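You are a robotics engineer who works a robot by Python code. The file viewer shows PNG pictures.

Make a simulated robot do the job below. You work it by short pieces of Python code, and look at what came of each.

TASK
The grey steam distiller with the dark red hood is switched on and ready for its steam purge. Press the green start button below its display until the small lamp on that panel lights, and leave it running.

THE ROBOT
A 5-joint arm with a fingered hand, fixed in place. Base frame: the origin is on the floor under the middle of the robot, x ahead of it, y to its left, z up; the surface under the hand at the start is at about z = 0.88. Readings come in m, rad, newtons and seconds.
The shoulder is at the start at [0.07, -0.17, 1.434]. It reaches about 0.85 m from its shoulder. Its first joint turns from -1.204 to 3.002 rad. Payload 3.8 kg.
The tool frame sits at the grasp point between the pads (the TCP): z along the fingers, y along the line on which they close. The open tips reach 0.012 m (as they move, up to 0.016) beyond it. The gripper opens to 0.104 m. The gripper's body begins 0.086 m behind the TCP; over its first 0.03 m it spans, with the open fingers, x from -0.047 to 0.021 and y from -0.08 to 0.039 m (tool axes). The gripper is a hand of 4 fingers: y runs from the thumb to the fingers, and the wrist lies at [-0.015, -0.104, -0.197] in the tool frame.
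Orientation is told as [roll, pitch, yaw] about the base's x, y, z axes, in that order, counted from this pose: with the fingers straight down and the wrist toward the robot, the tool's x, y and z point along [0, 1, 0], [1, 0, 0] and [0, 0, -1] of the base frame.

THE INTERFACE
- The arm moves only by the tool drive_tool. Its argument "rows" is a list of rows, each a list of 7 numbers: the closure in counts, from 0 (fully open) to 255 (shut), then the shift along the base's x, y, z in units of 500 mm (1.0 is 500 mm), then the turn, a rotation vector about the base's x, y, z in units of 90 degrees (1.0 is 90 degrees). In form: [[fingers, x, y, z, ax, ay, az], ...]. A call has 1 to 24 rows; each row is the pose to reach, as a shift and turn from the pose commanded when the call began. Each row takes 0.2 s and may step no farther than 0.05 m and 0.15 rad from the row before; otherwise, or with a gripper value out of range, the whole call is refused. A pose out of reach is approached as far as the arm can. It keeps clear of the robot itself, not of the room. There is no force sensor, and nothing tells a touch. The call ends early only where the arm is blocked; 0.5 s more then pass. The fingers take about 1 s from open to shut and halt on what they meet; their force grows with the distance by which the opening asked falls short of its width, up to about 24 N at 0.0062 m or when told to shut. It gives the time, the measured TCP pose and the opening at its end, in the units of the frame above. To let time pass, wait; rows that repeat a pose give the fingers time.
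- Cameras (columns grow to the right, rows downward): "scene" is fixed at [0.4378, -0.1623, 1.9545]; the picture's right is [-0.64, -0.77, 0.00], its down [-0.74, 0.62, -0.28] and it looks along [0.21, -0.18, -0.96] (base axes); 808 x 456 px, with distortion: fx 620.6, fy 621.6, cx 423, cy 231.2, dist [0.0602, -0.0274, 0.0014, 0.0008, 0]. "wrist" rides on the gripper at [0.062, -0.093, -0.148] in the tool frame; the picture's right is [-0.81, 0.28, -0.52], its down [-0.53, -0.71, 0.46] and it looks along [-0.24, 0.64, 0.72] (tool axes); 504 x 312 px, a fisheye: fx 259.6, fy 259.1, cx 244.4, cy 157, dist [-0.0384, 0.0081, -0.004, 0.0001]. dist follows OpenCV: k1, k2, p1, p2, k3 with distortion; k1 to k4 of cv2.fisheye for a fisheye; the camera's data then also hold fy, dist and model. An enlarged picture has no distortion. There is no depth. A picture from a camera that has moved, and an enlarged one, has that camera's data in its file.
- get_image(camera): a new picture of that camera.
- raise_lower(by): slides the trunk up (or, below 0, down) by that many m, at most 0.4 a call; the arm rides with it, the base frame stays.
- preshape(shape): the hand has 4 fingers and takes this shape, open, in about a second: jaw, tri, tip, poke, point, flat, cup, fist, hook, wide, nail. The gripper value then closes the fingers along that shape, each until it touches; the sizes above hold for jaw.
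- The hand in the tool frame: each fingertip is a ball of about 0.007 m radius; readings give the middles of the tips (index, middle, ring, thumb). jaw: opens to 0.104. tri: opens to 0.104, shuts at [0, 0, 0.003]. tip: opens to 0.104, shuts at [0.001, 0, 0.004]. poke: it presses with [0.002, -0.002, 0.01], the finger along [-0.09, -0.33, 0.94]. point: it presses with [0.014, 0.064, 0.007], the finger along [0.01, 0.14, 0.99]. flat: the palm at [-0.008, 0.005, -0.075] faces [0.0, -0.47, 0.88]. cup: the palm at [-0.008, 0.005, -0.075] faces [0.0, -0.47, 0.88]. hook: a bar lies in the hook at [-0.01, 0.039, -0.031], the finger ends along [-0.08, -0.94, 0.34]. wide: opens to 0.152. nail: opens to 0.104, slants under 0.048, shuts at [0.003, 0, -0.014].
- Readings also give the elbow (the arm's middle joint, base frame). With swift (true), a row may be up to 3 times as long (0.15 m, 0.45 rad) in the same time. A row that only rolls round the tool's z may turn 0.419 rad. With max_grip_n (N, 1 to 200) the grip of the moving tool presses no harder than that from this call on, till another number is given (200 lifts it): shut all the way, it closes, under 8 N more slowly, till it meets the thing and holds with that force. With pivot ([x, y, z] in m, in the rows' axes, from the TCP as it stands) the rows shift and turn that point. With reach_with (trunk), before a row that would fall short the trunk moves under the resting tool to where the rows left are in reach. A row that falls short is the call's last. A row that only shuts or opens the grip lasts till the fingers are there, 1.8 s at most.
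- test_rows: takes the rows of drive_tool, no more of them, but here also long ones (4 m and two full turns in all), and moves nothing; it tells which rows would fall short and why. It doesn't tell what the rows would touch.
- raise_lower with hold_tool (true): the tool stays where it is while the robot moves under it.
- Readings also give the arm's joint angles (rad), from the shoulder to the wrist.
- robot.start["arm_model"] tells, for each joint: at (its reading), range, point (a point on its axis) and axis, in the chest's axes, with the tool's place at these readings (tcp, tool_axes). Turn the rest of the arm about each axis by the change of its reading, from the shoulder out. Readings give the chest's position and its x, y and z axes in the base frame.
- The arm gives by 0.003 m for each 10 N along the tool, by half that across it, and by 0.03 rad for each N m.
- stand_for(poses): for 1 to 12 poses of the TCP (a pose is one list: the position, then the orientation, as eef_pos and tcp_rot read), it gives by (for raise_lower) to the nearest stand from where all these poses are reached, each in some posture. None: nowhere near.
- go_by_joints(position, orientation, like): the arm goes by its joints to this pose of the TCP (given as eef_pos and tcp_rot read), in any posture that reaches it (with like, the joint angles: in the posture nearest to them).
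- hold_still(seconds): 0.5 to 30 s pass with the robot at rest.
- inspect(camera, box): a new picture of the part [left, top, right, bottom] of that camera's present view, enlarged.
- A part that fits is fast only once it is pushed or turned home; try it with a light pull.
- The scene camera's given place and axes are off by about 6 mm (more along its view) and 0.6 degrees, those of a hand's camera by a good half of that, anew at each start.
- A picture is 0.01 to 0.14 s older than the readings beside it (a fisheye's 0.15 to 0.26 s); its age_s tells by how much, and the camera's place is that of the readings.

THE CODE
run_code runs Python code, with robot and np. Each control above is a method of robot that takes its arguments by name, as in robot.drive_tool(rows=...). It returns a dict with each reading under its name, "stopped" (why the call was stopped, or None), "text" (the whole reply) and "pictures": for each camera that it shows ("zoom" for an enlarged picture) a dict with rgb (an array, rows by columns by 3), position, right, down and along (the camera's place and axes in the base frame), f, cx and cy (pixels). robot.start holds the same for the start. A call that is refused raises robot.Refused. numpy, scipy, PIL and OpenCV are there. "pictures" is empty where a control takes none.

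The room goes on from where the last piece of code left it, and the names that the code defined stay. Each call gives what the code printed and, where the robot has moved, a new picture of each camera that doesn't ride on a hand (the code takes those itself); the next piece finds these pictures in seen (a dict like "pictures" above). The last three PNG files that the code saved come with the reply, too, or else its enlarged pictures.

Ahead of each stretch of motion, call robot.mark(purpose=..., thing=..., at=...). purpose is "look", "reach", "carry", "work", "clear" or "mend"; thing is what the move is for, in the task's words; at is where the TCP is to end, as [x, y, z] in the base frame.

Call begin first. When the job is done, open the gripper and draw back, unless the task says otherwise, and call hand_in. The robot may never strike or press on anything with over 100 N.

Request:
begin()

```text
The code runs in /workdir/runs/start0.
t: 0.0
eef_pos: [0.5831, -0.4084, 1.1532]
tcp_rot: [-0.001, 0.001, -0.001]
finger_gap: 0.1034
shape: jaw
fingertips: [[0.0057, 0.0578, 0.003], [-0.0107, 0.0594, 0.0035], [-0.0285, 0.0593, -0.0006], [-0.0001, -0.0591, 0.0028]]
joint angles: [-0.925, 2.4, 0.0, 1.553, 0.0, 0.017, 2.4]
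elbow: [0.2887, -0.3998, 1.5602]
trunk travel left (down, up): [-0.886, 0.054]
chest position: [0.0005, -0.0007, 1.4341]
chest axes: [[1.0, 0.0, -0.0001], [0.0, 1.0, 0.0003], [0.0001, -0.0003, 1.0]]
at 0 s; pictures: scene
```

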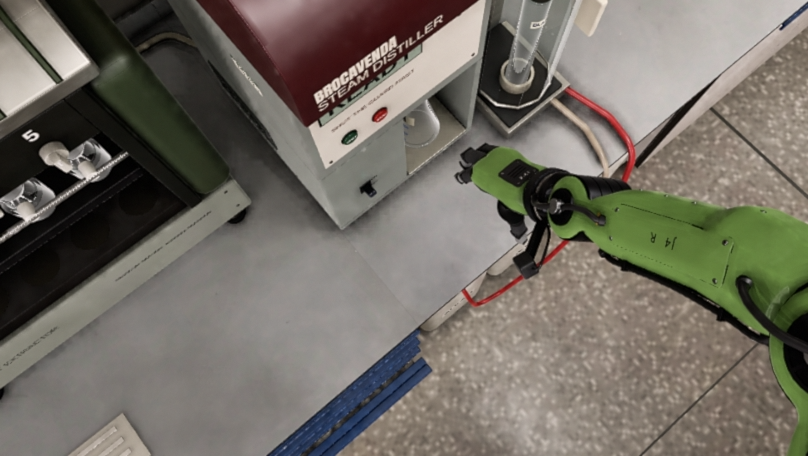

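```python
from PIL import Image
print(robot.start.keys())
print(robot.start['arm_model'])
r=robot.inspect(camera='scene',box=[290,30,470,230])
z=r['pictures']['zoom']; Image.fromarray(z['rgb']).save('z1.png')
print({k:v for k,v in z.items() if k!='rgb'}, z['rgb'].shape)
Z1=z
r=robot.get_image(camera='wrist')
w=r['pictures']['wrist']; W0=w
Image.fromarray(w['rgb']).resize((1008,624),Image.LANCZOS).save('w0.png')
print({k:v for k,v in w.items() if k!='rgb'})
S0=robot.start['pictures']['scene']
print({k:v for k,v in S0.items() if k!='rgb'})
```

```text
dict_keys(['stopped', 'text', 't', 'eef_pos', 'tcp_rot', 'finger_gap', 'shape', 'fingertips', 'joint angles', 'elbow', 'trunk travel left (down, up)', 'chest position', 'chest axes', 'pictures', 'arm_model'])
{'at': [-0.92502, 2.39965, 0.0, 1.55422, 0.0, 0.01676, 2.39983], 'range': [[-1.15192, 2.96706], [-0.40143, 2.56563], [0.0, 0.0], [0.03491, 2.51327], [0.0, 0.0], [-2.00713, 2.00713], [-3.00197, 3.00197]], 'point': [[0.0699, -0.1001, 0.0001], [0.0699, -0.1692, 0.0001], [0.1299, -0.238, 0.0453], [0.2876, -0.3986, 0.1272], [0.3603, -0.4197, 0.0689], [0.4781, -0.4219, -0.0835], [0.5112, -0.4219, -0.1275]], 'axis': [[0.0, -1.0, 0.0003], [-0.6019, 0.0002, 0.7986], [0.0, 0.0, 0.0], [0.5396, 0.7373, 0.4065], [0.0, 0.0, 0.0], [0.5396, 0.7373, 0.4065], [0.6019, -0.0001, -0.7986]], 'slides': [False, False, False, False, False, False, False], 'tcp': [0.5826, -0.4069, -0.2808], 'tool_axes': [[0.0, 1.0, -0.0002], [1.0, 0.0, 0.0], [0.0, -0.0002, -1.0]]}
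{'position': array([ 0.4378, -0.1623,  1.9545]), 'right': array([-0.6427, -0.7661,  0.    ]), 'down': array([-0.7365,  0.6178, -0.2753]), 'along': array([ 0.2109, -0.1769, -0.9614]), 'f': 1422.2, 'cx': 502.1, 'cy': 458.0, 'age_s': 0.048} (455, 808, 3)
{'position': array([ 0.4889, -0.3459,  1.3012]), 'right': array([ 0.2759, -0.8103,  0.5171]), 'down': array([-0.7139, -0.5329, -0.4541]), 'along': array([ 0.6435, -0.2439, -0.7255]), 'f': 259.6, 'cx': 244.4, 'cy': 157.0, 'fy': 259.1, 'dist': array([-0.0384,  0.0081, -0.004 ,  0.0001]), 'model': 'fisheye', 'age_s': 0.206}
{'position': array([ 0.4378, -0.1623,  1.9545]), 'right': array([-0.6427, -0.7661,  0.    ]), 'down': array([-0.7365,  0.6178, -0.2753]), 'along': array([ 0.2109, -0.1769, -0.9614]), 'f': 620.6, 'cx': 423.0, 'cy': 231.2, 'fy': 621.6, 'dist': array([ 0.0602, -0.0274,  0.0014,  0.0008,  0.    ]), 'model': 'radial', 'age_s': 0.048}
at 0 s; pictures: z1.png, w0.png
```

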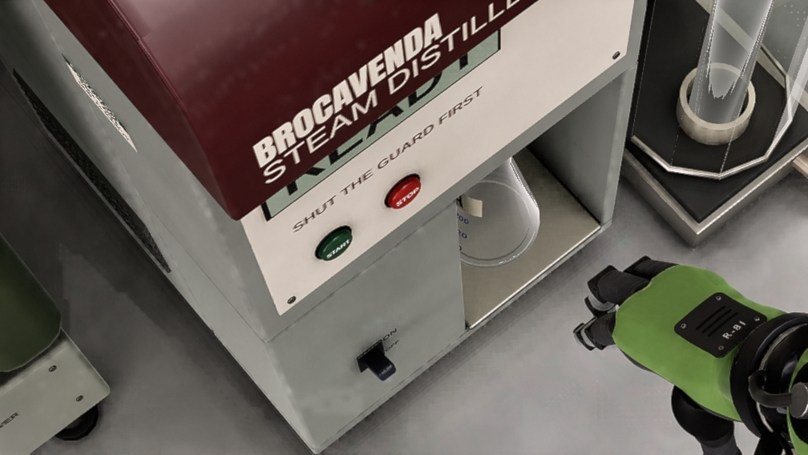

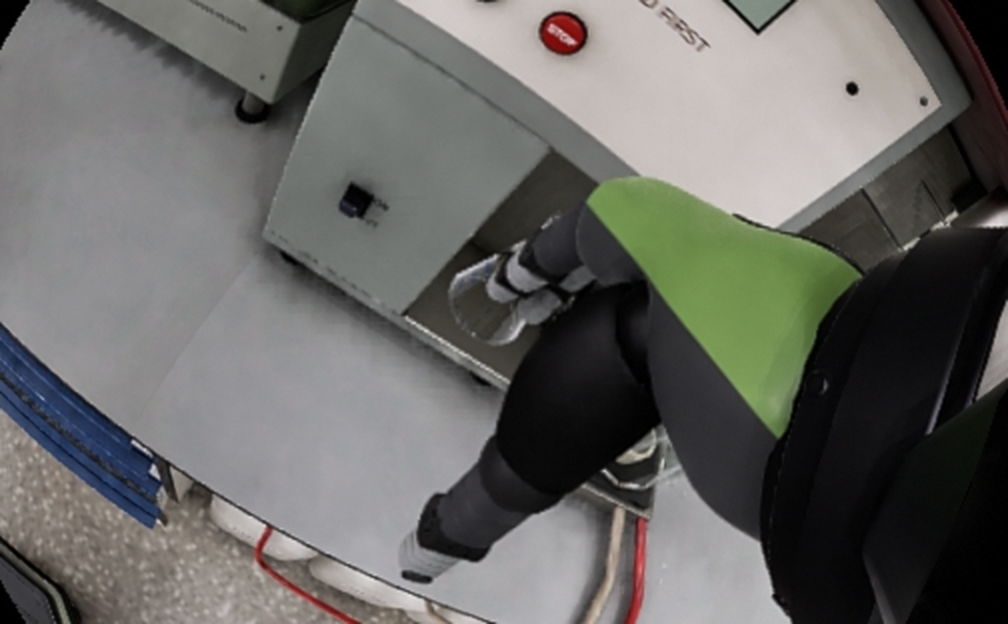

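```python
def zoom(cam,box,name):
    r=robot.inspect(camera=cam,box=box)
    z=r['pictures']['zoom']; Image.fromarray(z['rgb']).save(name)
    print(name,{k:v for k,v in z.items() if k!='rgb'}, z['rgb'].shape)
    return z
Z2=zoom('scene',[310,85,430,160],'z2.png')
Z3=zoom('scene',[380,0,640,200],'z3.png')
Z4=zoom('wrist',[200,0,504,150],'z4.png')
```

```text
z2.png {'position': array([ 0.4378, -0.1623,  1.9545]), 'right': array([-0.6427, -0.7661,  0.    ]), 'down': array([-0.7365,  0.6178, -0.2753]), 'along': array([ 0.2109, -0.1769, -0.9614]), 'f': 3782.9, 'cx': 726.4, 'cy': 887.8, 'age_s': 0.048} (455, 808, 3)
z3.png {'position': array([ 0.4378, -0.1623,  1.9545]), 'right': array([-0.6427, -0.7661,  0.    ]), 'down': array([-0.7365,  0.6178, -0.2753]), 'along': array([ 0.2109, -0.1769, -0.9614]), 'f': 1424.5, 'cx': 206.1, 'cy': 526.4, 'age_s': 0.048} (455, 808, 3)
z4.png {'position': array([ 0.4889, -0.3459,  1.3012]), 'right': array([ 0.2759, -0.8103,  0.5171]), 'down': array([-0.7139, -0.5329, -0.4541]), 'along': array([ 0.6435, -0.2439, -0.7255]), 'f': 214.8, 'cx': 43.2, 'cy': 460.4, 'age_s': 0.206} (504, 504, 3)
at 0 s; pictures: z2.png, z3.png, z4.png
```

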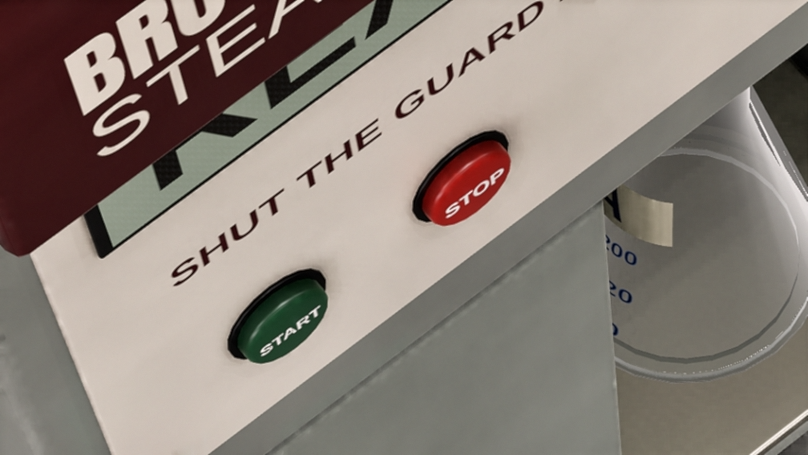

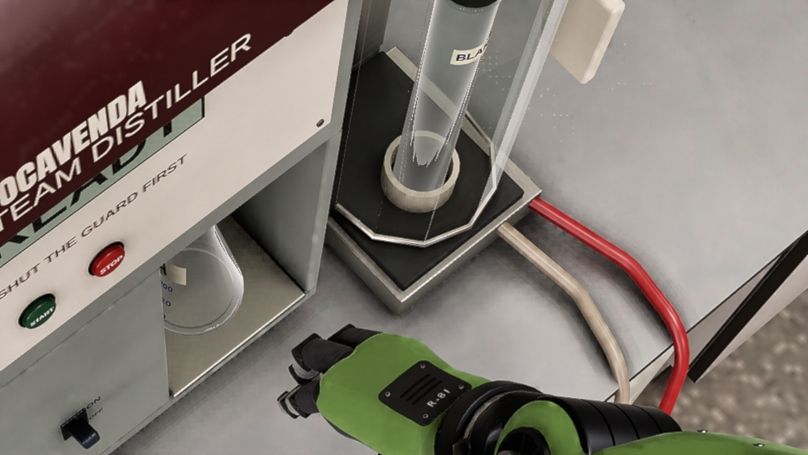

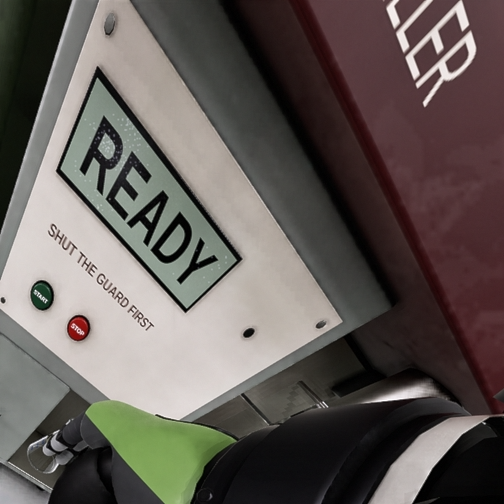

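```python
Z5=zoom('wrist',[215,0,315,50],'z5.png')
Z6=zoom('wrist',[340,0,500,100],'z6.png')
Z7=zoom('scene',[440,0,640,140],'z7.png')
```

```text
z5.png {'position': array([ 0.4889, -0.3459,  1.3012]), 'right': array([ 0.2759, -0.8103,  0.5171]), 'down': array([-0.7139, -0.5329, -0.4541]), 'along': array([ 0.6435, -0.2439, -0.7255]), 'f': 1094.1, 'cx': 145.0, 'cy': 893.4, 'age_s': 0.206} (504, 504, 3)
z6.png {'position': array([ 0.4889, -0.3459,  1.3012]), 'right': array([ 0.2759, -0.8103,  0.5171]), 'down': array([-0.7139, -0.5329, -0.4541]), 'along': array([ 0.6435, -0.2439, -0.7255]), 'f': 264.1, 'cx': -62.6, 'cy': 566.2, 'age_s': 0.206} (504, 504, 3)
z7.png {'position': array([ 0.4378, -0.1623,  1.9545]), 'right': array([-0.6427, -0.7661,  0.    ]), 'down': array([-0.7365,  0.6178, -0.2753]), 'along': array([ 0.2109, -0.1769, -0.9614]), 'f': 2033.3, 'cx': 23.8, 'cy': 751.4, 'age_s': 0.048} (455, 808, 3)
at 0 s; pictures: z5.png, z6.png, z7.png
```

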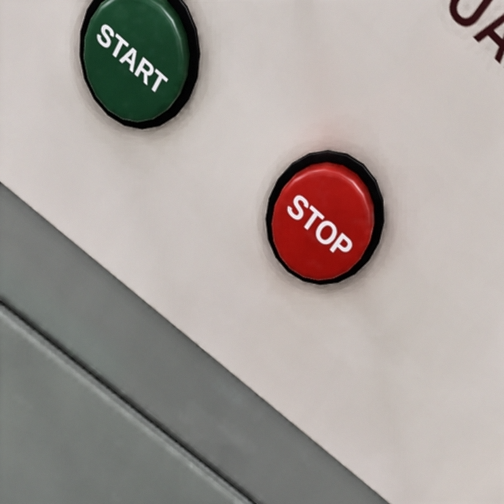

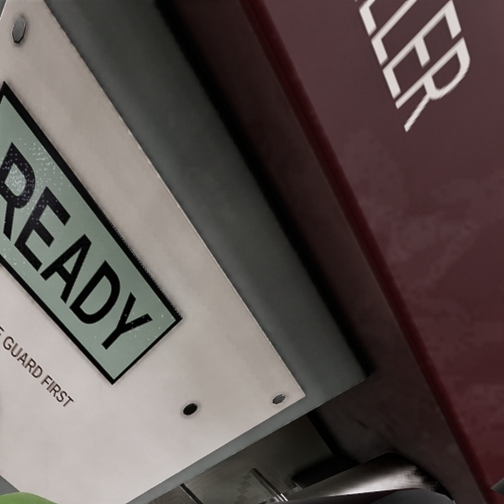

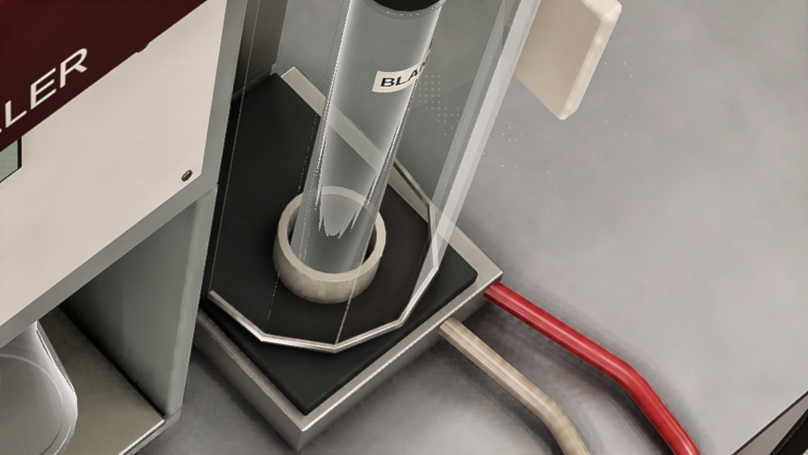

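```python
def ray(p,u,v):
    d=p['right']*(u-p['cx'])/p['f']+p['down']*(v-p['cy'])/p['f']+p['along']
    return np.array(p['position']),d/np.linalg.norm(d)
def tri(*rs):
    A=np.zeros((3,3));b=np.zeros(3)
    for o,d in rs:
        M=np.eye(3)-np.outer(d,d);A+=M;b+=M@o
    x=np.linalg.solve(A,b)
    return x,[round(float(np.linalg.norm((x-o)-d*((x-o)@d))),4) for o,d in rs]
P={}
for n,a,b in [('start',(Z2,290,333),(Z5,132,59)),('stop',(Z2,474,194),(Z5,320,227)),
 ('dBL',(Z2,101,257),(Z4,56,171)),('dBR',(Z3,203,117),(Z6,112,384)),('scrBL',(Z1,292,300),(Z4,3,300)),('lamp',(Z7,141,45),(Z6,190,409)),
 ('S',(Z2,184,273),(Z4,53,231)),('T',(Z1,478,95),(Z4,150,326))]:
    x,e=tri(ray(*a),ray(*b));P[n]=x;print(n,x.round(4),e)
X=np.array([P[k] for k in ['dBL','dBR','scrBL','lamp','S','T']]);c=X.mean(0)
u,s,vt=np.linalg.svd(X-c);print(s,vt)
print([(k,round(float((P[k]-c)@vt[2]),4)) for k in P])
```

```text
start [ 0.7537 -0.3068  1.2148] [0.0007, 0.0007]
stop [ 0.7537 -0.357   1.2147] [0.0005, 0.0005]
dBL [ 0.7587 -0.2745  1.2873] [0.0005, 0.0005]
dBR [ 0.7586 -0.4298  1.2867] [0.0004, 0.0004]
scrBL [ 0.7584 -0.2722  1.1852] [0.0005, 0.0005]
lamp [ 0.7581 -0.4874  1.3091] [0.0003, 0.0003]
S [ 0.7586 -0.2902  1.2597] [0.0009, 0.0009]
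T [ 0.7567 -0.4135  1.2608] [0.0008, 0.0008]
[0.21867804 0.07305265 0.00140963] [[-0.00312521 -0.95192621  0.30631147]
 [ 0.00881759  0.30627483  0.95190229]
 [-0.99995624  0.00567582  0.00743652]]
[('start', 0.0044), ('stop', 0.0041), ('dBL', 0.0002), ('dBR', -0.0007), ('scrBL', -0.0003), ('lamp', -0.0003), ('S', -0.0), ('T', 0.0011)]
at 0 s; pictures: none, as the robot has not moved
```

```python
from scipy.spatial.transform import Rotation as Rot
from scipy.optimize import least_squares
M=robot.start['arm_model']
q0=np.array(M['at']);rng=np.array(M['range'])
chest=np.array(robot.start['chest position']);CA=np.array(robot.start['chest axes']).T
R0=np.array([[0,1,0],[1,0,0],[0,0,-1.]]).T
def fk(q,full=False):
    R=np.eye(3);t=np.zeros(3);pts=[]
    for i in range(7):
        a=np.array(M['axis'][i]);p=np.array(M['point'][i])
        pts.append(chest+CA@(R@p+t))
        if np.linalg.norm(a)<.5: continue
        Ri=Rot.from_rotvec(a/np.linalg.norm(a)*(q[i]-q0[i])).as_matrix()
        t=t+R@(p-Ri@p);R=R@Ri
    pos=chest+CA@(R@np.array(M['tcp'])+t);Rt=CA@R@np.array(M['tool_axes']).T
    Rt=Rot.from_matrix(Rt).as_matrix()
    return (pos,Rt,pts) if full else (pos,Rt)
def rpy(Rt): return Rot.from_matrix(Rt@R0.T).as_euler('xyz')
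def fromrpy(e): return Rot.from_euler('xyz',e).as_matrix()@R0
print(fk(q0)[0],rpy(fk(q0)[1]))
for n,a,b in [('Rleg',(Z3,250,47),(Z4,425,105)),('Rtop',(Z3,248,36),(Z4,470,68))]:
    print(n,tri(ray(*a),ray(*b)))
o,d=ray(Z1,237,218)
for x in (0.68,0.70,0.72,0.74): print(x,(o+d*(x-o[0])/d[0]).round(3))
idx=[0,1,3,5,6]
def mk(v):
    q=q0.copy();q[idx]=v;return q
tips={'poke':(np.array([0.002,-0.002,0.01]),np.array([-0.09,-0.33,0.94])),'point':(np.array([0.014,0.064,0.007]),np.array([0.01,0.14,0.99]))}
def ik(tip,fd,p,d,seed,wd=0.1,wq=0.002):
    def f(v):
        pos,R=fk(mk(v));return np.r_[pos+R@tip-p,wd*(R@fd/np.linalg.norm(fd)-d),wq*(v-seed[idx])]
    s=least_squares(f,np.clip(seed[idx],rng[idx,0]+.051,rng[idx,1]-.051),bounds=(rng[idx,0]+.05,rng[idx,1]-.05));return mk(s.x)
B=P['start']
for sh,(tip,fd) in tips.items():
  for dn in (0,15,30):
    d=np.array([np.cos(np.radians(dn)),0,-np.sin(np.radians(dn))])
    q=ik(tip,fd,B,d,q0);pos,R,pts=fk(q,True)
    print(sh,dn,'q',q.round(2),'tip',(pos+R@tip).round(3),'dir',(R@fd).round(2),'rpy',rpy(R).round(2),'elbow',pts[3].round(2),'wrist',pts[5].round(2),'cam',(pos+R@[.062,-.093,-.148]).round(2))
```

```text
[ 0.58307192 -0.40751576  1.15311967] [9.99999937e-05 9.99999952e-05 1.49999997e-08]
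Rleg (array([ 0.72015595, -0.42559063,  1.39542004]), [0.0005, 0.0005])
Rtop (array([ 0.71969872, -0.42539991,  1.40509669]), [0.0019, 0.0019])
0.68 [ 0.68  -0.236  1.467]
0.7 [ 0.7   -0.242  1.427]
0.72 [ 0.72  -0.248  1.387]
0.74 [ 0.74  -0.254  1.347]
poke 0 q [-0.8   2.52  0.    1.79  0.   -0.67  2.95] tip [ 0.66  -0.376  1.259] dir [ 0.21  0.08 -0.97] rpy [ 0.28 -0.48 -0.53] elbow [ 0.29 -0.37  1.6 ] wrist [ 0.47 -0.35  1.38] cam [ 0.53 -0.28  1.37]
poke 15 q [-0.8   2.52  0.    1.78  0.   -0.65  2.95] tip [ 0.66  -0.376  1.258] dir [ 0.2   0.09 -0.98] rpy [ 0.28 -0.47 -0.52] elbow [ 0.29 -0.37  1.6 ] wrist [ 0.47 -0.35  1.38] cam [ 0.53 -0.29  1.37]
poke 30 q [-0.8   2.52  0.    1.77  0.   -0.61  2.95] tip [ 0.661 -0.375  1.256] dir [ 0.18  0.1  -0.98] rpy [ 0.28 -0.45 -0.51] elbow [ 0.29 -0.37  1.61] wrist [ 0.47 -0.35  1.39] cam [ 0.53 -0.29  1.37]
point 0 q [-0.79  2.52  0.    1.83  0.   -0.5   2.95] tip [ 0.69  -0.356  1.248] dir [ 0.49  0.09 -0.87] rpy [ 0.28 -0.29 -0.44] elbow [ 0.29 -0.37  1.61] wrist [ 0.46 -0.34  1.38] cam [ 0.51 -0.27  1.36]
point 15 q [-0.79  2.52  0.    1.82  0.   -0.45  2.95] tip [ 0.69  -0.355  1.246] dir [ 0.47  0.1  -0.88] rpy [ 0.29 -0.27 -0.43] elbow [ 0.29 -0.37  1.61] wrist [ 0.46 -0.35  1.38] cam [ 0.51 -0.27  1.36]
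point 30 q [-0.79  2.52  0.    1.79  0.   -0.39  2.81] tip [ 0.691 -0.353  1.243] dir [ 0.43  0.05 -0.9 ] rpy [ 0.17 -0.27 -0.3 ] elbow [ 0.29 -0.37  1.61] wrist [ 0.47 -0.35  1.39] cam [ 0.51 -0.28  1.36]
at 0 s; pictures: none, as the robot has not moved
```

```python
rs=np.random.default_rng(0)
for sh,(tip,fd) in tips.items():
  for dn in (0,20,40):
    d=np.array([np.cos(np.radians(dn)),0,-np.sin(np.radians(dn))])
    sols=[]
    for k in range(25):
        seed=mk(rs.uniform(rng[idx,0]+.06,rng[idx,1]-.06))
        def f(v):
            pos,R=fk(mk(v));return np.r_[10*(pos+R@tip-B),0.3*(R@fd/np.linalg.norm(fd)-d)]
        s=least_squares(f,seed[idx],bounds=(rng[idx,0]+.05,rng[idx,1]-.05),max_nfev=80)
        if not any(np.abs(s.x-x).max()<.1 for c,x in sols): sols.append((s.cost,s.x))
    sols.sort(key=lambda a:a[0])
    for c,x in sols[:5]:
        q=mk(x);pos,R,pts=fk(q,True)
        print(sh,dn,round(c,4),'q',x.round(2),'err',np.linalg.norm(pos+R@tip-B).round(3),'dir',(R@fd).round(2),'rpy',rpy(R).round(2),'elb',pts[3].round(2),'wr',pts[5].round(2),'cam',(pos+R@[.062,-.093,-.148]).round(2))
```

```text
poke 0 0.0017 q [0.87 0.25 0.17 1.32 0.33] err 0.001 dir [ 0.98 -0.03 -0.19] rpy [ 2.69 -1.4  -2.65] elb [ 0.34 -0.25  1.25] wr [ 0.56 -0.32  1.08] cam [ 0.61 -0.25  1.11]
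poke 0 0.0017 q [ 0.88  0.17  1.28 -1.55 -2.95] err 0.0 dir [ 0.98 -0.19  0.03] rpy [-0.01  1.26  2.85] elb [ 0.35 -0.23  1.24] wr [ 0.6  -0.24  1.38] cam [ 0.62 -0.33  1.35]
poke 0 0.0101 q [ 1.53  0.18  0.08 -1.49  2.95] err 0.002 dir [ 0.89  0.08 -0.45] rpy [ 0.04  0.77 -3.11] elb [ 0.41 -0.23  1.45] wr [ 0.68 -0.28  1.43] cam [ 0.71 -0.36  1.39]
poke 0 0.4941 q [-0.87  2.52  1.6  -0.1  -1.77] err 0.096 dir [ 0.59  0.77 -0.25] rpy [ 0.98  0.7  -1.37] elb [ 0.3  -0.37  1.59] wr [ 0.5  -0.38  1.38] cam [ 0.58 -0.4   1.4 ]
poke 0 18.9261 q [1.27 0.19 2.46 1.96 2.77] err 0.614 dir [ 0.37  0.28 -0.89] rpy [-0.15  0.08 -3.02] elb [ 0.4  -0.23  1.36] wr [ 0.27 -0.2   1.61] cam [ 0.27 -0.26  1.55]
poke 20 0.0 q [0.6  0.29 0.8  0.81 0.39] err 0.0 dir [ 0.94 -0.   -0.34] rpy [ 1.48 -1.5  -1.41] elb [ 0.28 -0.27  1.18] wr [ 0.55 -0.33  1.11] cam [ 0.59 -0.25  1.13]
poke 20 0.0022 q [ 1.22  0.15  0.72 -1.71 -2.95] err 0.0 dir [ 0.92 -0.22 -0.34] rpy [0.01 0.89 2.82] elb [ 0.4  -0.22  1.35] wr [ 0.67 -0.26  1.42] cam [ 0.67 -0.34  1.39]
poke 20 0.7431 q [-0.8   2.52  1.67 -0.34  2.95] err 0.117 dir [ 0.03  0.18 -0.98] rpy [ 0.28 -0.29 -0.44] elb [ 0.29 -0.37  1.61] wr [ 0.49 -0.37  1.4 ] cam [ 0.54 -0.3   1.38]
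poke 40 0.0 q [0.47 0.33 1.28 0.09 0.48] err 0.0 dir [ 0.77 -0.   -0.64] rpy [ 0.44 -1.18 -0.42] elb [ 0.24 -0.28  1.16] wr [ 0.52 -0.32  1.19] cam [ 0.58 -0.24  1.19]
poke 40 0.0046 q [ 1.49  0.16  0.18 -1.53 -2.95] err 0.001 dir [ 0.88 -0.21 -0.43] rpy [-0.02  0.78  2.78] elb [ 0.41 -0.22  1.44] wr [ 0.69 -0.27  1.43] cam [ 0.69 -0.35  1.39]
poke 40 0.4885 q [-0.87  2.52  1.6  -0.13 -1.95] err 0.095 dir [ 0.5   0.79 -0.35] rpy [ 0.96  0.56 -1.26] elb [ 0.3  -0.37  1.59] wr [ 0.5  -0.38  1.38] cam [ 0.59 -0.38  1.41]
poke 40 0.717 q [-0.8   2.52  1.67 -0.33  2.95] err 0.117 dir [ 0.03  0.18 -0.98] rpy [ 0.28 -0.29 -0.44] elb [ 0.29 -0.37  1.61] wr [ 0.49 -0.37  1.4 ] cam [ 0.54 -0.3   1.38]
poke 40 25.6269 q [2.92 2.   2.46 1.96 2.79] err 0.715 dir [ 0.75 -0.66 -0.07] rpy [-1.42 -0.04  1.18] elb [ 0.01 -0.48  1.3 ] wr [-0.17 -0.3   1.43] cam [-0.13 -0.3   1.35]
point 0 0.0 q [ 0.62  0.18  1.63 -1.17  2.9 ] err 0.0 dir [ 1.  0. -0.] rpy [ 1.92  1.19 -1.19] elb [ 0.29 -0.23  1.18] wr [ 0.53 -0.23  1.33] cam [ 0.58 -0.31  1.36]
point 0 0.0 q [0.56 0.29 0.74 0.78 0.3 ] err 0.0 dir [ 1. -0. -0.] rpy [ 0.1  -1.43 -0.11] elb [ 0.27 -0.27  1.17] wr [ 0.53 -0.33  1.08] cam [ 0.58 -0.26  1.08]
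point 0 0.002 q [ 0.65  0.19  1.62 -1.17 -2.95] err 0.0 dir [ 0.98 -0.21  0.04] rpy [-3.02  1.39 -0.08] elb [ 0.29 -0.23  1.19] wr [ 0.53 -0.24  1.34] cam [ 0.57 -0.32  1.34]
point 0 0.3621 q [-0.79  2.52  1.68 -0.15  2.75] err 0.078 dir [ 0.32  0.1  -0.94] rpy [ 0.16 -0.16 -0.2 ] elb [ 0.29 -0.37  1.61] wr [ 0.49 -0.37  1.4 ] cam [ 0.52 -0.29  1.37]
point 0 0.3799 q [-0.78  2.52  1.69 -0.09 -2.95] err 0.08 dir [ 0.37  0.38 -0.85] rpy [ 0.54  0.06 -0.61] elb [ 0.28 -0.37  1.61] wr [ 0.49 -0.37  1.41] cam [ 0.55 -0.3   1.4 ]
point 20 0.0 q [ 0.88  0.16  1.39 -1.54  2.81] err 0.0 dir [ 0.94  0.   -0.34] rpy [ 0.96  1.18 -2.09] elb [ 0.35 -0.22  1.24] wr [ 0.58 -0.24  1.41] cam [ 0.64 -0.31  1.41]
point 20 0.0 q [ 0.36  0.34  1.35 -0.    0.45] err 0.0 dir [ 0.94 -0.   -0.34] rpy [ 0.25 -1.06 -0.28] elb [ 0.21 -0.28  1.15] wr [ 0.49 -0.31  1.16] cam [ 0.55 -0.24  1.16]
point 20 0.0029 q [ 0.94  0.16  1.31 -1.53 -2.95] err 0.0 dir [ 0.91 -0.25 -0.32] rpy [-0.18  1.38  2.69] elb [ 0.36 -0.22  1.26] wr [ 0.6  -0.24  1.42] cam [ 0.62 -0.33  1.4 ]
point 20 0.3347 q [-0.79  2.52  1.68 -0.15  2.74] err 0.078 dir [ 0.32  0.1  -0.94] rpy [ 0.15 -0.16 -0.19] elb [ 0.29 -0.37  1.61] wr [ 0.49 -0.37  1.4 ] cam [ 0.52 -0.29  1.37]
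point 20 0.3557 q [-0.78  2.52  1.69 -0.08 -2.95] err 0.08 dir [ 0.37  0.38 -0.85] rpy [ 0.54  0.06 -0.61] elb [ 0.28 -0.37  1.61] wr [ 0.49 -0.37  1.41] cam [ 0.55 -0.3   1.4 ]
point 40 0.0 q [ 0.41  0.32  1.64 -0.73  0.59] err 0.0 dir [ 0.77  0.   -0.64] rpy [ 0.37 -0.66 -0.5 ] elb [ 0.23 -0.28  1.15] wr [ 0.49 -0.28  1.25] cam [ 0.55 -0.21  1.25]
point 40 0.0003 q [ 1.59  0.15  0.08 -1.38  2.94] err 0.0 dir [ 0.72 -0.02 -0.7 ] rpy [ 0.1   0.94 -3.02] elb [ 0.41 -0.22  1.47] wr [ 0.69 -0.27  1.47] cam [ 0.72 -0.34  1.44]
point 40 0.0023 q [ 1.59  0.16  0.08 -1.33 -2.95] err 0.0 dir [ 0.71 -0.22 -0.67] rpy [-0.12  0.98  2.7 ] elb [ 0.4  -0.22  1.47] wr [ 0.69 -0.27  1.47] cam [ 0.69 -0.35  1.43]
point 40 0.3141 q [-0.79  2.52  1.68 -0.14  2.73] err 0.077 dir [ 0.31  0.1  -0.95] rpy [ 0.14 -0.15 -0.18] elb [ 0.29 -0.37  1.61] wr [ 0.49 -0.37  1.41] cam [ 0.52 -0.29  1.37]
point 40 0.3384 q [-0.78  2.52  1.68 -0.07 -2.95] err 0.08 dir [ 0.36  0.38 -0.85] rpy [ 0.54  0.07 -0.6 ] elb [ 0.28 -0.37  1.61] wr [ 0.49 -0.37  1.41] cam [ 0.55 -0.3   1.4 ]
at 0 s; pictures: none, as the robot has not moved
```

```python
for sh,(tip,fd) in tips.items():
  for wq in (0.02,0.05,0.1):
    d=np.array([1.,0,0]);sols=[]
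    for k in range(12):
        x0=np.r_[np.clip(q0[idx]+rs.normal(0,.4,5)*[1,1,1,1,4],rng[idx,0]+.11,rng[idx,1]-.11),-0.1]
        def f(v):
            pos,R=fk(mk(v[:5]));return np.r_[30*(pos+[0,0,v[5]]+R@tip-B),0.3*(R@fd/np.linalg.norm(fd)-d),wq*(v[:5]-q0[idx])*[1,1,1,.7,.4],wq*2*v[5]]
        s=least_squares(f,x0,bounds=(np.r_[rng[idx,0]+.1,-.5],np.r_[rng[idx,1]-.1,.04]),max_nfev=150)
        if not any(np.abs(s.x-x).max()<.1 for c,x in sols): sols.append((s.cost,s.x))
    sols.sort(key=lambda a:a[0])
    for c,x in sols[:3]:
        q=mk(x[:5]);pos,R,pts=fk(q,True);h=np.array([0,0,x[5]]);pos=pos+h
        print(sh,wq,round(c,4),'q',x.round(2),'err',np.linalg.norm(pos+R@tip-B).round(3),'dir',(R@fd).round(2),'rpy',rpy(R).round(2),'elb',(pts[3]+h).round(2),'wr',(pts[5]+h).round(2),'cam',(pos+R@[.062,-.093,-.148]).round(2))
tip,fd=tips['point']
qe=mk([0.3,0.34,1.45,0.2,0.45])
for s in np.linspace(0,1,11):
    q=q0+(qe-q0)*s;pos,R,pts=fk(q,True)
    print(round(s,1),'tip',(pos+R@tip).round(3),'rpy',rpy(R).round(2),'elb',pts[3].round(2),'wr',pts[5].round(2))
```

```text
poke 0.02 2.7624 q [-0.5   2.47  1.68 -0.11 -1.93 -0.22] err 0.078 dir [ 0.57  0.82 -0.11] rpy [ 1.32  0.53 -1.07] elb [ 0.22 -0.38  1.43] wr [ 0.47 -0.38  1.3 ] cam [ 0.55 -0.39  1.35]
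poke 0.02 4.5295 q [-0.42  2.47  1.74 -0.31  2.9  -0.22] err 0.1 dir [ 0.31  0.22 -0.93] rpy [ 0.45 -0.54 -0.47] elb [ 0.21 -0.38  1.44] wr [ 0.46 -0.37  1.32] cam [ 0.51 -0.3   1.31]
poke 0.05 2.766 q [-0.5   2.47  1.68 -0.1  -1.93 -0.22] err 0.078 dir [ 0.57  0.82 -0.11] rpy [ 1.32  0.53 -1.07] elb [ 0.22 -0.38  1.43] wr [ 0.47 -0.38  1.3 ] cam [ 0.55 -0.39  1.35]
poke 0.05 4.5302 q [-0.42  2.47  1.74 -0.31  2.9  -0.22] err 0.1 dir [ 0.31  0.22 -0.93] rpy [ 0.45 -0.54 -0.47] elb [ 0.21 -0.38  1.44] wr [ 0.46 -0.37  1.32] cam [ 0.51 -0.3   1.31]
poke 0.1 2.7788 q [-0.5   2.47  1.68 -0.1  -1.93 -0.22] err 0.078 dir [ 0.57  0.82 -0.11] rpy [ 1.32  0.53 -1.07] elb [ 0.22 -0.38  1.43] wr [ 0.47 -0.38  1.3 ] cam [ 0.55 -0.39  1.35]
poke 0.1 4.5323 q [-0.42  2.47  1.74 -0.31  2.9  -0.22] err 0.1 dir [ 0.3   0.22 -0.93] rpy [ 0.45 -0.54 -0.47] elb [ 0.21 -0.38  1.44] wr [ 0.46 -0.37  1.32] cam [ 0.51 -0.3   1.31]
point 0.02 1.5771 q [-0.42  2.47  1.74 -0.11  2.75 -0.22] err 0.058 dir [ 0.57  0.18 -0.8 ] rpy [ 0.3  -0.43 -0.23] elb [ 0.2  -0.38  1.44] wr [ 0.46 -0.37  1.32] cam [ 0.5  -0.29  1.3 ]
point 0.02 1.7446 q [-0.41  2.47  1.75 -0.04 -2.9  -0.22] err 0.062 dir [ 0.59  0.46 -0.66] rpy [ 0.8  -0.11 -0.62] elb [ 0.2  -0.38  1.45] wr [ 0.46 -0.37  1.32] cam [ 0.52 -0.3   1.34]
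point 0.05 1.5777 q [-0.42  2.47  1.74 -0.11  2.75 -0.22] err 0.058 dir [ 0.57  0.18 -0.8 ] rpy [ 0.3  -0.43 -0.23] elb [ 0.2  -0.38  1.44] wr [ 0.46 -0.37  1.32] cam [ 0.5  -0.29  1.3 ]
point 0.1 1.5796 q [-0.42  2.47  1.74 -0.11  2.76 -0.22] err 0.058 dir [ 0.57  0.18 -0.8 ] rpy [ 0.3  -0.43 -0.23] elb [ 0.2  -0.38  1.44] wr [ 0.46 -0.37  1.32] cam [ 0.5  -0.29  1.3 ]
point 0.1 1.7686 q [-0.41  2.47  1.75 -0.04 -2.9  -0.22] err 0.062 dir [ 0.59  0.46 -0.66] rpy [ 0.8  -0.11 -0.62] elb [ 0.2  -0.38  1.45] wr [ 0.46 -0.37  1.32] cam [ 0.52 -0.3   1.34]
0.0 tip [ 0.647 -0.394  1.146] rpy [0. 0. 0.] elb [ 0.29 -0.4   1.56] wr [ 0.48 -0.42  1.35]
0.1 tip [ 0.637 -0.445  1.18 ] rpy [ 0.01 -0.12 -0.  ] elb [ 0.23 -0.45  1.55] wr [ 0.45 -0.48  1.36]
0.2 tip [ 0.622 -0.485  1.2  ] rpy [ 0.03 -0.24 -0.01] elb [ 0.18 -0.48  1.52] wr [ 0.41 -0.52  1.36]
0.3 tip [ 0.607 -0.509  1.207] rpy [ 0.04 -0.36 -0.01] elb [ 0.13 -0.5   1.48] wr [ 0.38 -0.54  1.34]
0.4 tip [ 0.598 -0.519  1.205] rpy [ 0.06 -0.49 -0.02] elb [ 0.1  -0.51  1.42] wr [ 0.35 -0.56  1.3 ]
0.5 tip [ 0.597 -0.512  1.199] rpy [ 0.08 -0.62 -0.03] elb [ 0.08 -0.5   1.36] wr [ 0.34 -0.55  1.26]
0.6 tip [ 0.607 -0.49   1.192] rpy [ 0.1  -0.75 -0.04] elb [ 0.07 -0.48  1.3 ] wr [ 0.35 -0.53  1.22]
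0.7 tip [ 0.627 -0.452  1.191] rpy [ 0.13 -0.89 -0.05] elb [ 0.09 -0.45  1.24] wr [ 0.36 -0.49  1.19]
0.8 tip [ 0.655 -0.402  1.202] rpy [ 0.16 -1.02 -0.09] elb [ 0.11 -0.4   1.19] wr [ 0.39 -0.44  1.16]
0.9 tip [ 0.687 -0.34   1.228] rpy [ 0.22 -1.16 -0.14] elb [ 0.15 -0.35  1.15] wr [ 0.43 -0.38  1.15]
1.0 tip [ 0.716 -0.27   1.272] rpy [ 0.34 -1.29 -0.26] elb [ 0.19 -0.28  1.14] wr [ 0.48 -0.3   1.16]
at 0 s; pictures: none, as the robot has not moved
```

```python
Z8=zoom('scene',[460,2,500,26],'z8.png')
for nm,(u,v),zs in [('tray corner',(300,447),(0.88,0.9)),('tray top corner',(303,425),(0.91,0.93)),('guard front',(335,350),(0.95,1.0)),('handle',(565,118),(1.0,1.1,1.2,1.3))]:
    o,d=ray(Z7,u,v)
    print(nm,[(o+d*(z-o[2])/d[2]).round(3) for z in zs])
Z9=zoom('scene',[400,0,808,456],'z9.png')
```

```text
z8.png {'position': array([ 0.4378, -0.1623,  1.9545]), 'right': array([-0.6427, -0.7661,  0.    ]), 'down': array([-0.7365,  0.6178, -0.2753]), 'along': array([ 0.2109, -0.1769, -0.9614]), 'f': 9622.6, 'cx': -472.7, 'cy': 3569.9, 'age_s': 0.048} (455, 808, 3)
tray corner [array([ 0.711, -0.598,  0.88 ]), array([ 0.706, -0.59 ,  0.9  ])]
tray top corner [array([ 0.712, -0.596,  0.91 ]), array([ 0.707, -0.588,  0.93 ])]
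guard front [array([ 0.723, -0.623,  0.95 ]), array([ 0.709, -0.6  ,  1.   ])]
handle [array([ 0.731, -0.787,  1.   ]), array([ 0.701, -0.722,  1.1  ]), array([ 0.67 , -0.656,  1.2  ]), array([ 0.639, -0.591,  1.3  ])]
z9.png {'position': array([ 0.4378, -0.1623,  1.9545]), 'right': array([-0.6427, -0.7661,  0.    ]), 'down': array([-0.7365,  0.6178, -0.2753]), 'along': array([ 0.2109, -0.1769, -0.9614]), 'f': 625.2, 'cx': 387.9, 'cy': 231.1, 'age_s': 0.048} (455, 808, 3)
at 0 s; pictures: z8.png, z9.png
```

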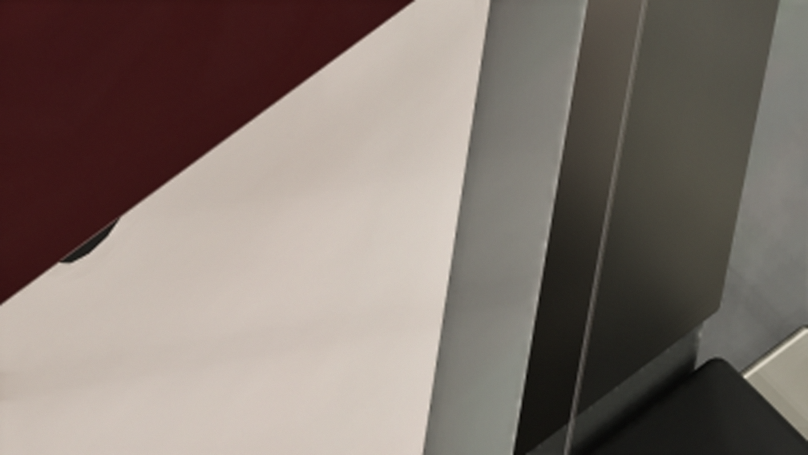

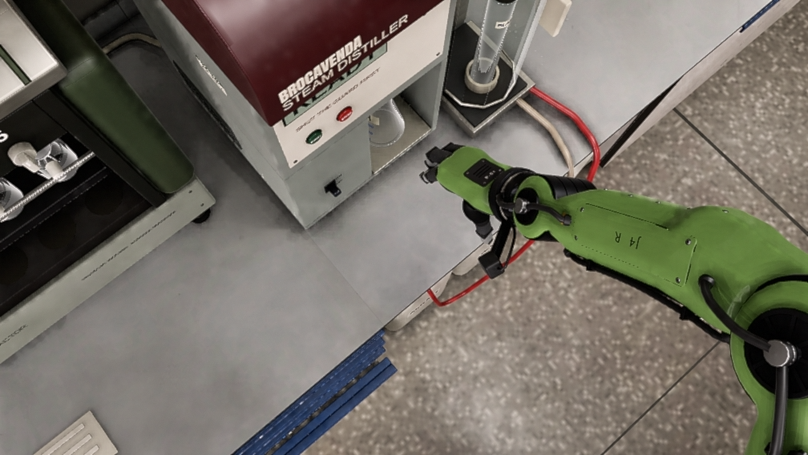

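```python
import cv2
Rs=fromrpy(robot.start['tcp_rot']);ps=np.array(robot.start['eef_pos'])
camR=Rs.T@np.array([W0['right'],W0['down'],W0['along']]).T; camp=Rs.T@(W0['position']-ps)
def projw(pos,R,X):
    c=(R@camR).T@(X-(pos+R@camp));r=np.hypot(c[0],c[1]);th=np.arctan2(r,c[2]);k=W0['dist']
    td=th*(1+k[0]*th**2+k[1]*th**4+k[2]*th**6+k[3]*th**8)
    return np.array([W0['f']*td*c[0]/r+W0['cx'],W0['fy']*td*c[1]/r+W0['cy']])
print(projw(ps,Rs,P['lamp'])*2,projw(ps,Rs,P['stop'])*2)
for sh,(tip,fd) in tips.items():
  for dn in (10,20,30):
    for yaw in (0,10,20,30):
        a,b=np.radians([dn,yaw]);d=np.array([np.cos(a)*np.cos(b),np.cos(a)*np.sin(b),-np.sin(a)])
        def f(v):
            pos,R=fk(mk(v));return np.r_[10*(pos+R@tip-B),0.3*(R@fd/np.linalg.norm(fd)-d)]
        s=least_squares(f,[.5,.3,1,.4,.4],bounds=(rng[idx,0]+.05,rng[idx,1]-.05))
        q=mk(s.x);pos,R,pts=fk(q,True)
        print(sh,dn,yaw,round(s.cost,4),s.x.round(2),'toolz',R[:,2].round(2),'tooly',R[:,1].round(2),'lamp px',(2*projw(pos,R,P['lamp'])).round(),'btn',(2*projw(pos,R,B)).round())
```

```text
[851.68934927  88.10987176] [561.2146408   35.23767323]
poke 10 0 0.0 [0.88 0.25 0.16 1.32 0.37] toolz [0.99 0.05 0.15] tooly [-0.14 -0.11  0.98] lamp px [730. 395.] btn [469. 417.]
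poke 10 10 0.0001 [0.9  0.26 0.12 1.3  0.59] toolz [0.98 0.17 0.14] tooly [-0.09 -0.29  0.95] lamp px [733. 328.] btn [469. 418.]
poke 10 20 0.0 [0.91 0.26 0.08 1.28 0.82] toolz [0.95 0.28 0.15] tooly [-0.   -0.46  0.89] lamp px [722. 258.] btn [469. 417.]
poke 10 30 0.0 [0.78 0.28 0.38 1.06 1.05] toolz [0.91 0.39 0.15] tooly [ 0.11 -0.58  0.81] lamp px [708. 194.] btn [469. 417.]
poke 20 0 0.0 [0.6  0.29 0.8  0.81 0.39] toolz [ 1.    0.07 -0.01] tooly [ 0.01 -0.07  1.  ] lamp px [753. 393.] btn [469. 417.]
poke 20 10 0.0 [0.61 0.3  0.77 0.82 0.6 ] toolz [ 0.98  0.18 -0.  ] tooly [ 0.04 -0.24  0.97] lamp px [756. 329.] btn [469. 417.]
poke 20 20 0.0 [0.61 0.31 0.79 0.75 0.82] toolz [ 0.96  0.29 -0.  ] tooly [ 0.12 -0.4   0.91] lamp px [748. 261.] btn [469. 417.]
poke 20 30 0.0 [0.57 0.32 0.9  0.58 1.05] toolz [ 0.93  0.38 -0.03] tooly [ 0.25 -0.55  0.8 ] lamp px [727. 185.] btn [469. 417.]
poke 30 0 0.0 [0.5  0.32 1.09 0.44 0.44] toolz [ 0.98  0.06 -0.18] tooly [ 0.18 -0.1   0.98] lamp px [767. 376.] btn [469. 417.]
poke 30 10 0.0 [0.51 0.33 1.07 0.43 0.63] toolz [ 0.97  0.16 -0.17] tooly [ 0.21 -0.25  0.94] lamp px [768. 315.] btn [469. 417.]
poke 30 20 0.0 [0.5  0.34 1.1  0.35 0.84] toolz [ 0.95  0.26 -0.18] tooly [ 0.28 -0.41  0.87] lamp px [759. 249.] btn [469. 417.]
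poke 30 30 0.0 [0.49 0.35 1.19 0.16 1.05] toolz [ 0.92  0.33 -0.21] tooly [ 0.38 -0.57  0.73] lamp px [735. 175.] btn [469. 417.]
point 10 0 0.0 [0.42 0.33 1.11 0.37 0.36] toolz [ 0.95 -0.   -0.31] tooly [ 0.31 -0.04  0.95] lamp px [763. 308.] btn [495. 276.]
point 10 10 0.0 [0.41 0.31 1.14 0.3  0.73] toolz [ 0.93  0.21 -0.3 ] tooly [ 0.36 -0.35  0.87] lamp px [756. 193.] btn [495. 276.]
point 10 20 0.0 [ 0.35  0.3   1.37 -0.06  1.25] toolz [ 0.86  0.43 -0.26] tooly [ 0.5  -0.7   0.51] lamp px [683.  39.] btn [495. 276.]
point 10 30 0.0008 [ 0.35  0.28  1.52 -0.35  1.58] toolz [ 0.85  0.49 -0.18] tooly [ 0.52 -0.83  0.18] lamp px [597. -36.] btn [495. 276.]
point 20 0 0.0 [ 0.36  0.34  1.35 -0.    0.45] toolz [ 0.88  0.01 -0.47] tooly [ 0.47 -0.13  0.87] lamp px [774. 278.] btn [495. 276.]
point 20 10 0.0 [ 0.35  0.33  1.4  -0.11  0.82] toolz [ 0.86  0.22 -0.46] tooly [ 0.5  -0.44  0.75] lamp px [757. 161.] btn [495. 276.]
point 20 20 0.0 [ 0.4   0.27  1.63 -0.71  1.49] toolz [ 0.82  0.44 -0.37] tooly [ 0.51 -0.85  0.12] lamp px [620. -34.] btn [495. 276.]
point 20 30 0.0011 [ 0.43  0.25  1.65 -0.82  1.61] toolz [ 0.82  0.45 -0.34] tooly [ 0.48 -0.88 -0.02] lamp px [581. -60.] btn [495. 276.]
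point 30 0 0.0 [ 0.36  0.34  1.53 -0.37  0.54] toolz [ 0.79  0.03 -0.61] tooly [ 0.6  -0.26  0.76] lamp px [779. 241.] btn [495. 276.]
point 30 10 0.0 [ 0.37  0.31  1.58 -0.52  0.89] toolz [ 0.77  0.22 -0.59] tooly [ 0.6  -0.55  0.58] lamp px [753. 126.] btn [495. 276.]
point 30 20 0.0 [ 0.52  0.24  1.67 -1.09  1.5 ] toolz [ 0.75  0.42 -0.51] tooly [ 0.46 -0.89 -0.05] lamp px [612. -56.] btn [495. 276.]
point 30 30 0.0009 [ 0.63  0.21  1.63 -1.31  1.68] toolz [ 0.75  0.43 -0.5 ] tooly [ 0.34 -0.9  -0.28] lamp px [552. -96.] btn [495. 276.]
at 0 s; pictures: none, as the robot has not moved
```

```python
tip,fd=tips['point'];fd=fd/np.linalg.norm(fd)
ball=tip-0.007*fd
a,b=np.radians([14,12]);dfin=np.array([np.cos(a)*np.cos(b),np.cos(a)*np.sin(b),-np.sin(a)])
def solve(pb,d,seed):
    def f(v):
        pos,R=fk(mk(v));return np.r_[10*(pos+R@ball-pb),0.3*(R@fd-d)]
    s=least_squares(f,seed,bounds=(rng[idx,0]+.05,rng[idx,1]-.05));return s.x,s.cost
for gap in (0.06,0.05,0.03,0,-0.006):
    v,c=solve(B-[0.007+gap,0,0],dfin,[.35,.33,1.4,-.1,.8]);pos,R,pts=fk(mk(v),True)
    print(gap,v.round(3),round(c,6),pos.round(3),rpy(R).round(3),(2*projw(pos,R,P['lamp'])).round(),'elb',pts[3].round(2))
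vpre,_=solve(B-[0.057,0,0],dfin,[.35,.33,1.4,-.1,.8]);qpre=mk(vpre)
def rows_from(poses,base):
    p0,Rb=base
    return [[0]+list((p-p0)/0.5)+list(Rot.from_matrix(R@Rb.T).as_rotvec()/(np.pi/2)) for p,R in poses]
N=18
u=np.arange(1,N+1)/N; ss=0.5*u+0.5*(3*u**2-2*u**3)
poses=[fk(q0+(qpre-q0)*s) for s in ss]
prev=fk(q0)
for p,R in poses:
    print((p+R@ball).round(3),round(np.linalg.norm(p-prev[0]),3),round(Rot.from_matrix(R@prev[1].T).magnitude(),3));prev=(p,R)
rows=rows_from(poses,fk(q0))
print(robot.test_rows(rows=rows)['text'])
```

```text
0.06 [0.185 0.421 1.467 0.147 0.796] 0.0 [ 0.661 -0.302  1.156] [ 0.763 -1.034 -0.584] [722. 226.] elb [ 0.16 -0.31  1.14]
0.05 [0.215 0.4   1.442 0.132 0.807] 0.0 [ 0.671 -0.3    1.156] [ 0.81  -1.008 -0.633] [726. 212.] elb [ 0.17 -0.3   1.13]
0.03 [0.274 0.362 1.384 0.111 0.825] 0.0 [ 0.69  -0.296  1.157] [ 0.882 -0.96  -0.708] [734. 188.] elb [ 0.18 -0.29  1.14]
0 [0.368 0.314 1.277 0.101 0.84 ] 0.0 [ 0.719 -0.291  1.158] [ 0.954 -0.899 -0.784] [751. 154.] elb [ 0.21 -0.27  1.14]
-0.006 [0.388 0.306 1.253 0.102 0.842] 0.0 [ 0.725 -0.29   1.159] [ 0.964 -0.889 -0.796] [755. 148.] elb [ 0.22 -0.27  1.15]
[ 0.644 -0.412  1.165] 0.02 0.039
[ 0.639 -0.433  1.177] 0.023 0.049
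[ 0.633 -0.456  1.189] 0.024 0.058
[ 0.624 -0.478  1.199] 0.024 0.065
[ 0.615 -0.499  1.206] 0.021 0.071
[ 0.604 -0.515  1.208] 0.018 0.076
[ 0.596 -0.527  1.207] 0.014 0.08
[ 0.59  -0.531  1.201] 0.011 0.083
[ 0.588 -0.528  1.194] 0.013 0.084
[ 0.59  -0.518  1.185] 0.018 0.084
[ 0.598 -0.501  1.177] 0.024 0.083
[ 0.61  -0.478  1.172] 0.03 0.08
[ 0.625 -0.45   1.171] 0.035 0.077
[ 0.641 -0.419  1.174] 0.038 0.072
[ 0.658 -0.388  1.181] 0.039 0.065
[ 0.673 -0.357  1.192] 0.037 0.058
[ 0.686 -0.33   1.203] 0.034 0.049
[ 0.697 -0.307  1.215] 0.029 0.039
every row is in reach
fingertips at the last pose, as now bent (base frame): [[0.697, -0.311, 1.206], [0.7, -0.327, 1.2], [0.698, -0.344, 1.195], [0.647, -0.28, 1.106]]
at 0 s; pictures: scene
```

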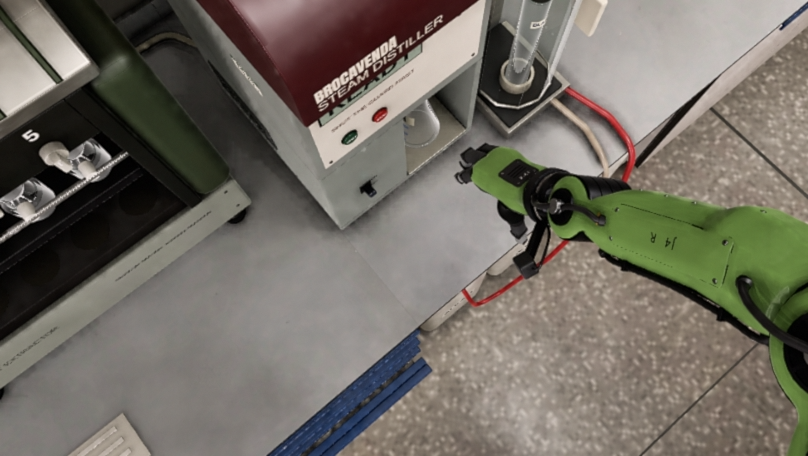

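```python
robot.mark(purpose='reach',thing='green start button',at=[float(x) for x in poses[-1][0]])
r=robot.preshape(shape='point');print(r['text'])
r=robot.drive_tool(rows=rows);print(r['text']);last=r
print('wanted',poses[-1][0].round(4),rpy(poses[-1][1]).round(3),qpre.round(3))
W1=robot.get_image(camera='wrist')['pictures']['wrist']
Image.fromarray(W1['rgb']).resize((1008,624),Image.LANCZOS).save('w1.png')
```

```text
t: 1.6
eef_pos: [0.583, -0.4084, 1.1532]
tcp_rot: [-0.001, 0.001, -0.001]
finger_gap: 0.0001
shape: point
fingertips: [[0.0147, 0.062, 0.0005], [-0.0094, -0.0073, -0.0525], [-0.0254, -0.0098, -0.0577], [0.0176, 0.0318, -0.0267]]
joint angles: [-0.925, 2.4, 0.0, 1.555, 0.0, 0.016, 2.4]
elbow: [0.2887, -0.3998, 1.5602]
trunk travel left (down, up): [-0.886, 0.054]
chest position: [0.0004, -0.0007, 1.4341]
chest axes: [[1.0, 0.0, 0.0], [0.0, 1.0, 0.0003], [0.0, -0.0003, 1.0]]
t: 5.7
eef_pos: [0.6695, -0.3002, 1.1563]
tcp_rot: [0.803, -1.004, -0.625]
finger_gap: 0.0001
shape: point
fingertips: [[0.0129, 0.0596, 0.0026], [-0.0106, -0.007, -0.0572], [-0.0249, -0.0101, -0.0619], [0.017, 0.0309, -0.027]]
joint angles: [0.211, 0.403, 0.0, 1.45, 0.0, 0.122, 0.808]
elbow: [0.1616, -0.3026, 1.1353]
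joints allow a turn about the tool's z of: [0.0, 0.0]
trunk travel left (down, up): [-0.886, 0.054]
chest position: [0.0007, 0.0001, 1.4344]
chest axes: [[1.0, 0.0, -0.0001], [0.0, 1.0, -0.0002], [0.0001, 0.0002, 1.0]]
wanted [ 0.6707 -0.2997  1.1562] [ 0.81  -1.008 -0.633] [0.215 0.4   0.    1.442 0.    0.132 0.807]
at 6 s; pictures: scene, w1.png
```

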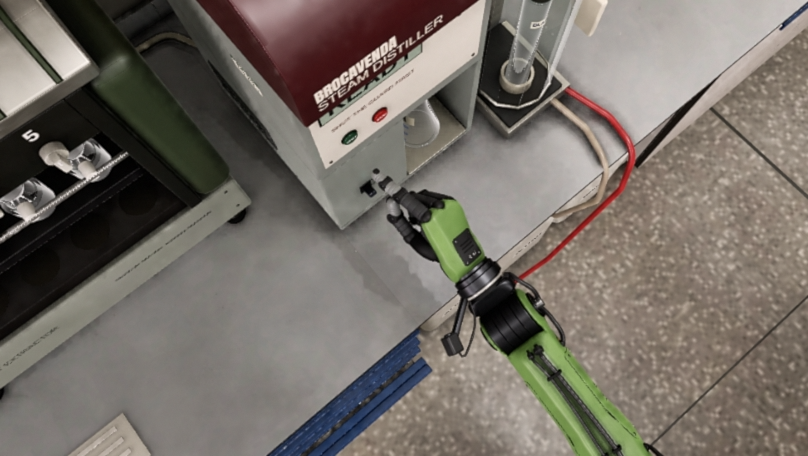

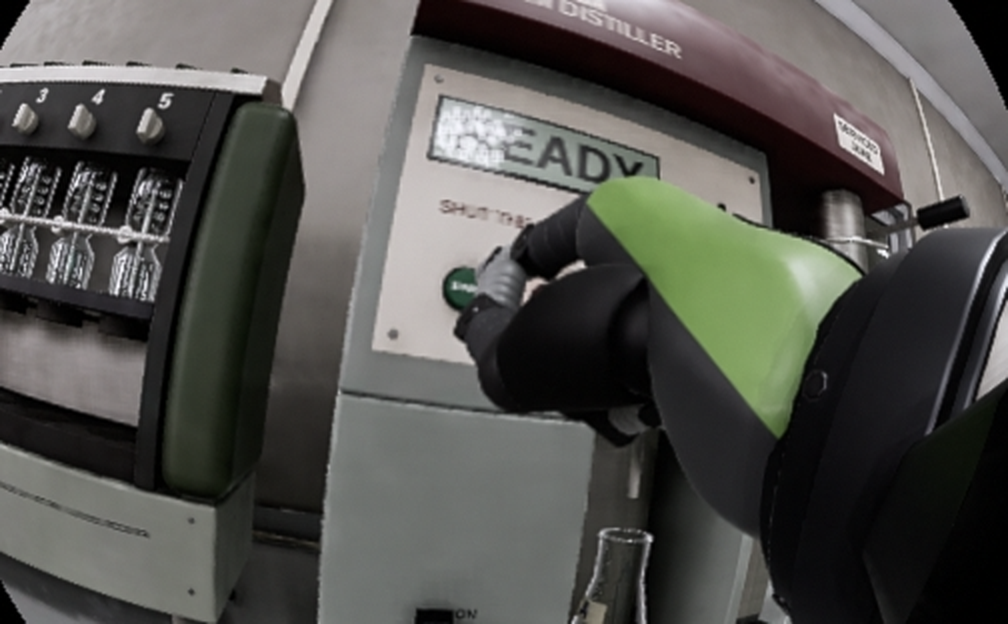

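```python
ZA=zoom('wrist',[190,100,290,180],'za.png')
ZB=zoom('scene',[325,115,435,215],'zb.png')
def projp(p,X):
    v=X-p['position'];z=v@p['along'];return np.array([p['f']*(v@p['right'])/z+p['cx'],p['f']*(v@p['down'])/z+p['cy']])
pn=np.array(last['eef_pos']);Rn=fromrpy(last['tcp_rot']);ft=pn+Rn@np.array(last['fingertips'][0])
print('tip centre',ft.round(4),'thumb',(pn+Rn@np.array(last['fingertips'][3])).round(4))
for nm,Z in (('A',ZA),('B',ZB)):
    print(nm,'btn',projp(Z,B).round(1),'tip',projp(Z,ft).round(1),'screw',projp(Z,P['scrBL']).round(1))
```

```text
za.png {'position': array([ 0.4907, -0.249 ,  1.1581]), 'right': array([-0.2769, -0.9543,  0.1127]), 'down': array([ 0.1437, -0.1571, -0.9771]), 'along': array([ 0.9501, -0.2544,  0.1807]), 'f': 1265.7, 'cx': 274.6, 'cy': 338.8, 'age_s': 0.199} (504, 504, 3)
zb.png {'position': array([ 0.4378, -0.1623,  1.9545]), 'right': array([-0.6427, -0.7661,  0.    ]), 'down': array([-0.7365,  0.6178, -0.2753]), 'along': array([ 0.2109, -0.1769, -0.9614]), 'f': 2834.9, 'cx': 600.2, 'cy': 529.3, 'age_s': 0.041} (455, 808, 3)
tip centre [ 0.6967 -0.3065  1.2106] thumb [ 0.6573 -0.3008  1.199 ]
A btn [222.7 299.3] tip [295.9 265.9] screw [ 40.8 413.3]
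B btn [274.4 111.8] tip [400.8 262.2] screw [182.1 213. ]
at 6 s; pictures: za.png, zb.png
```

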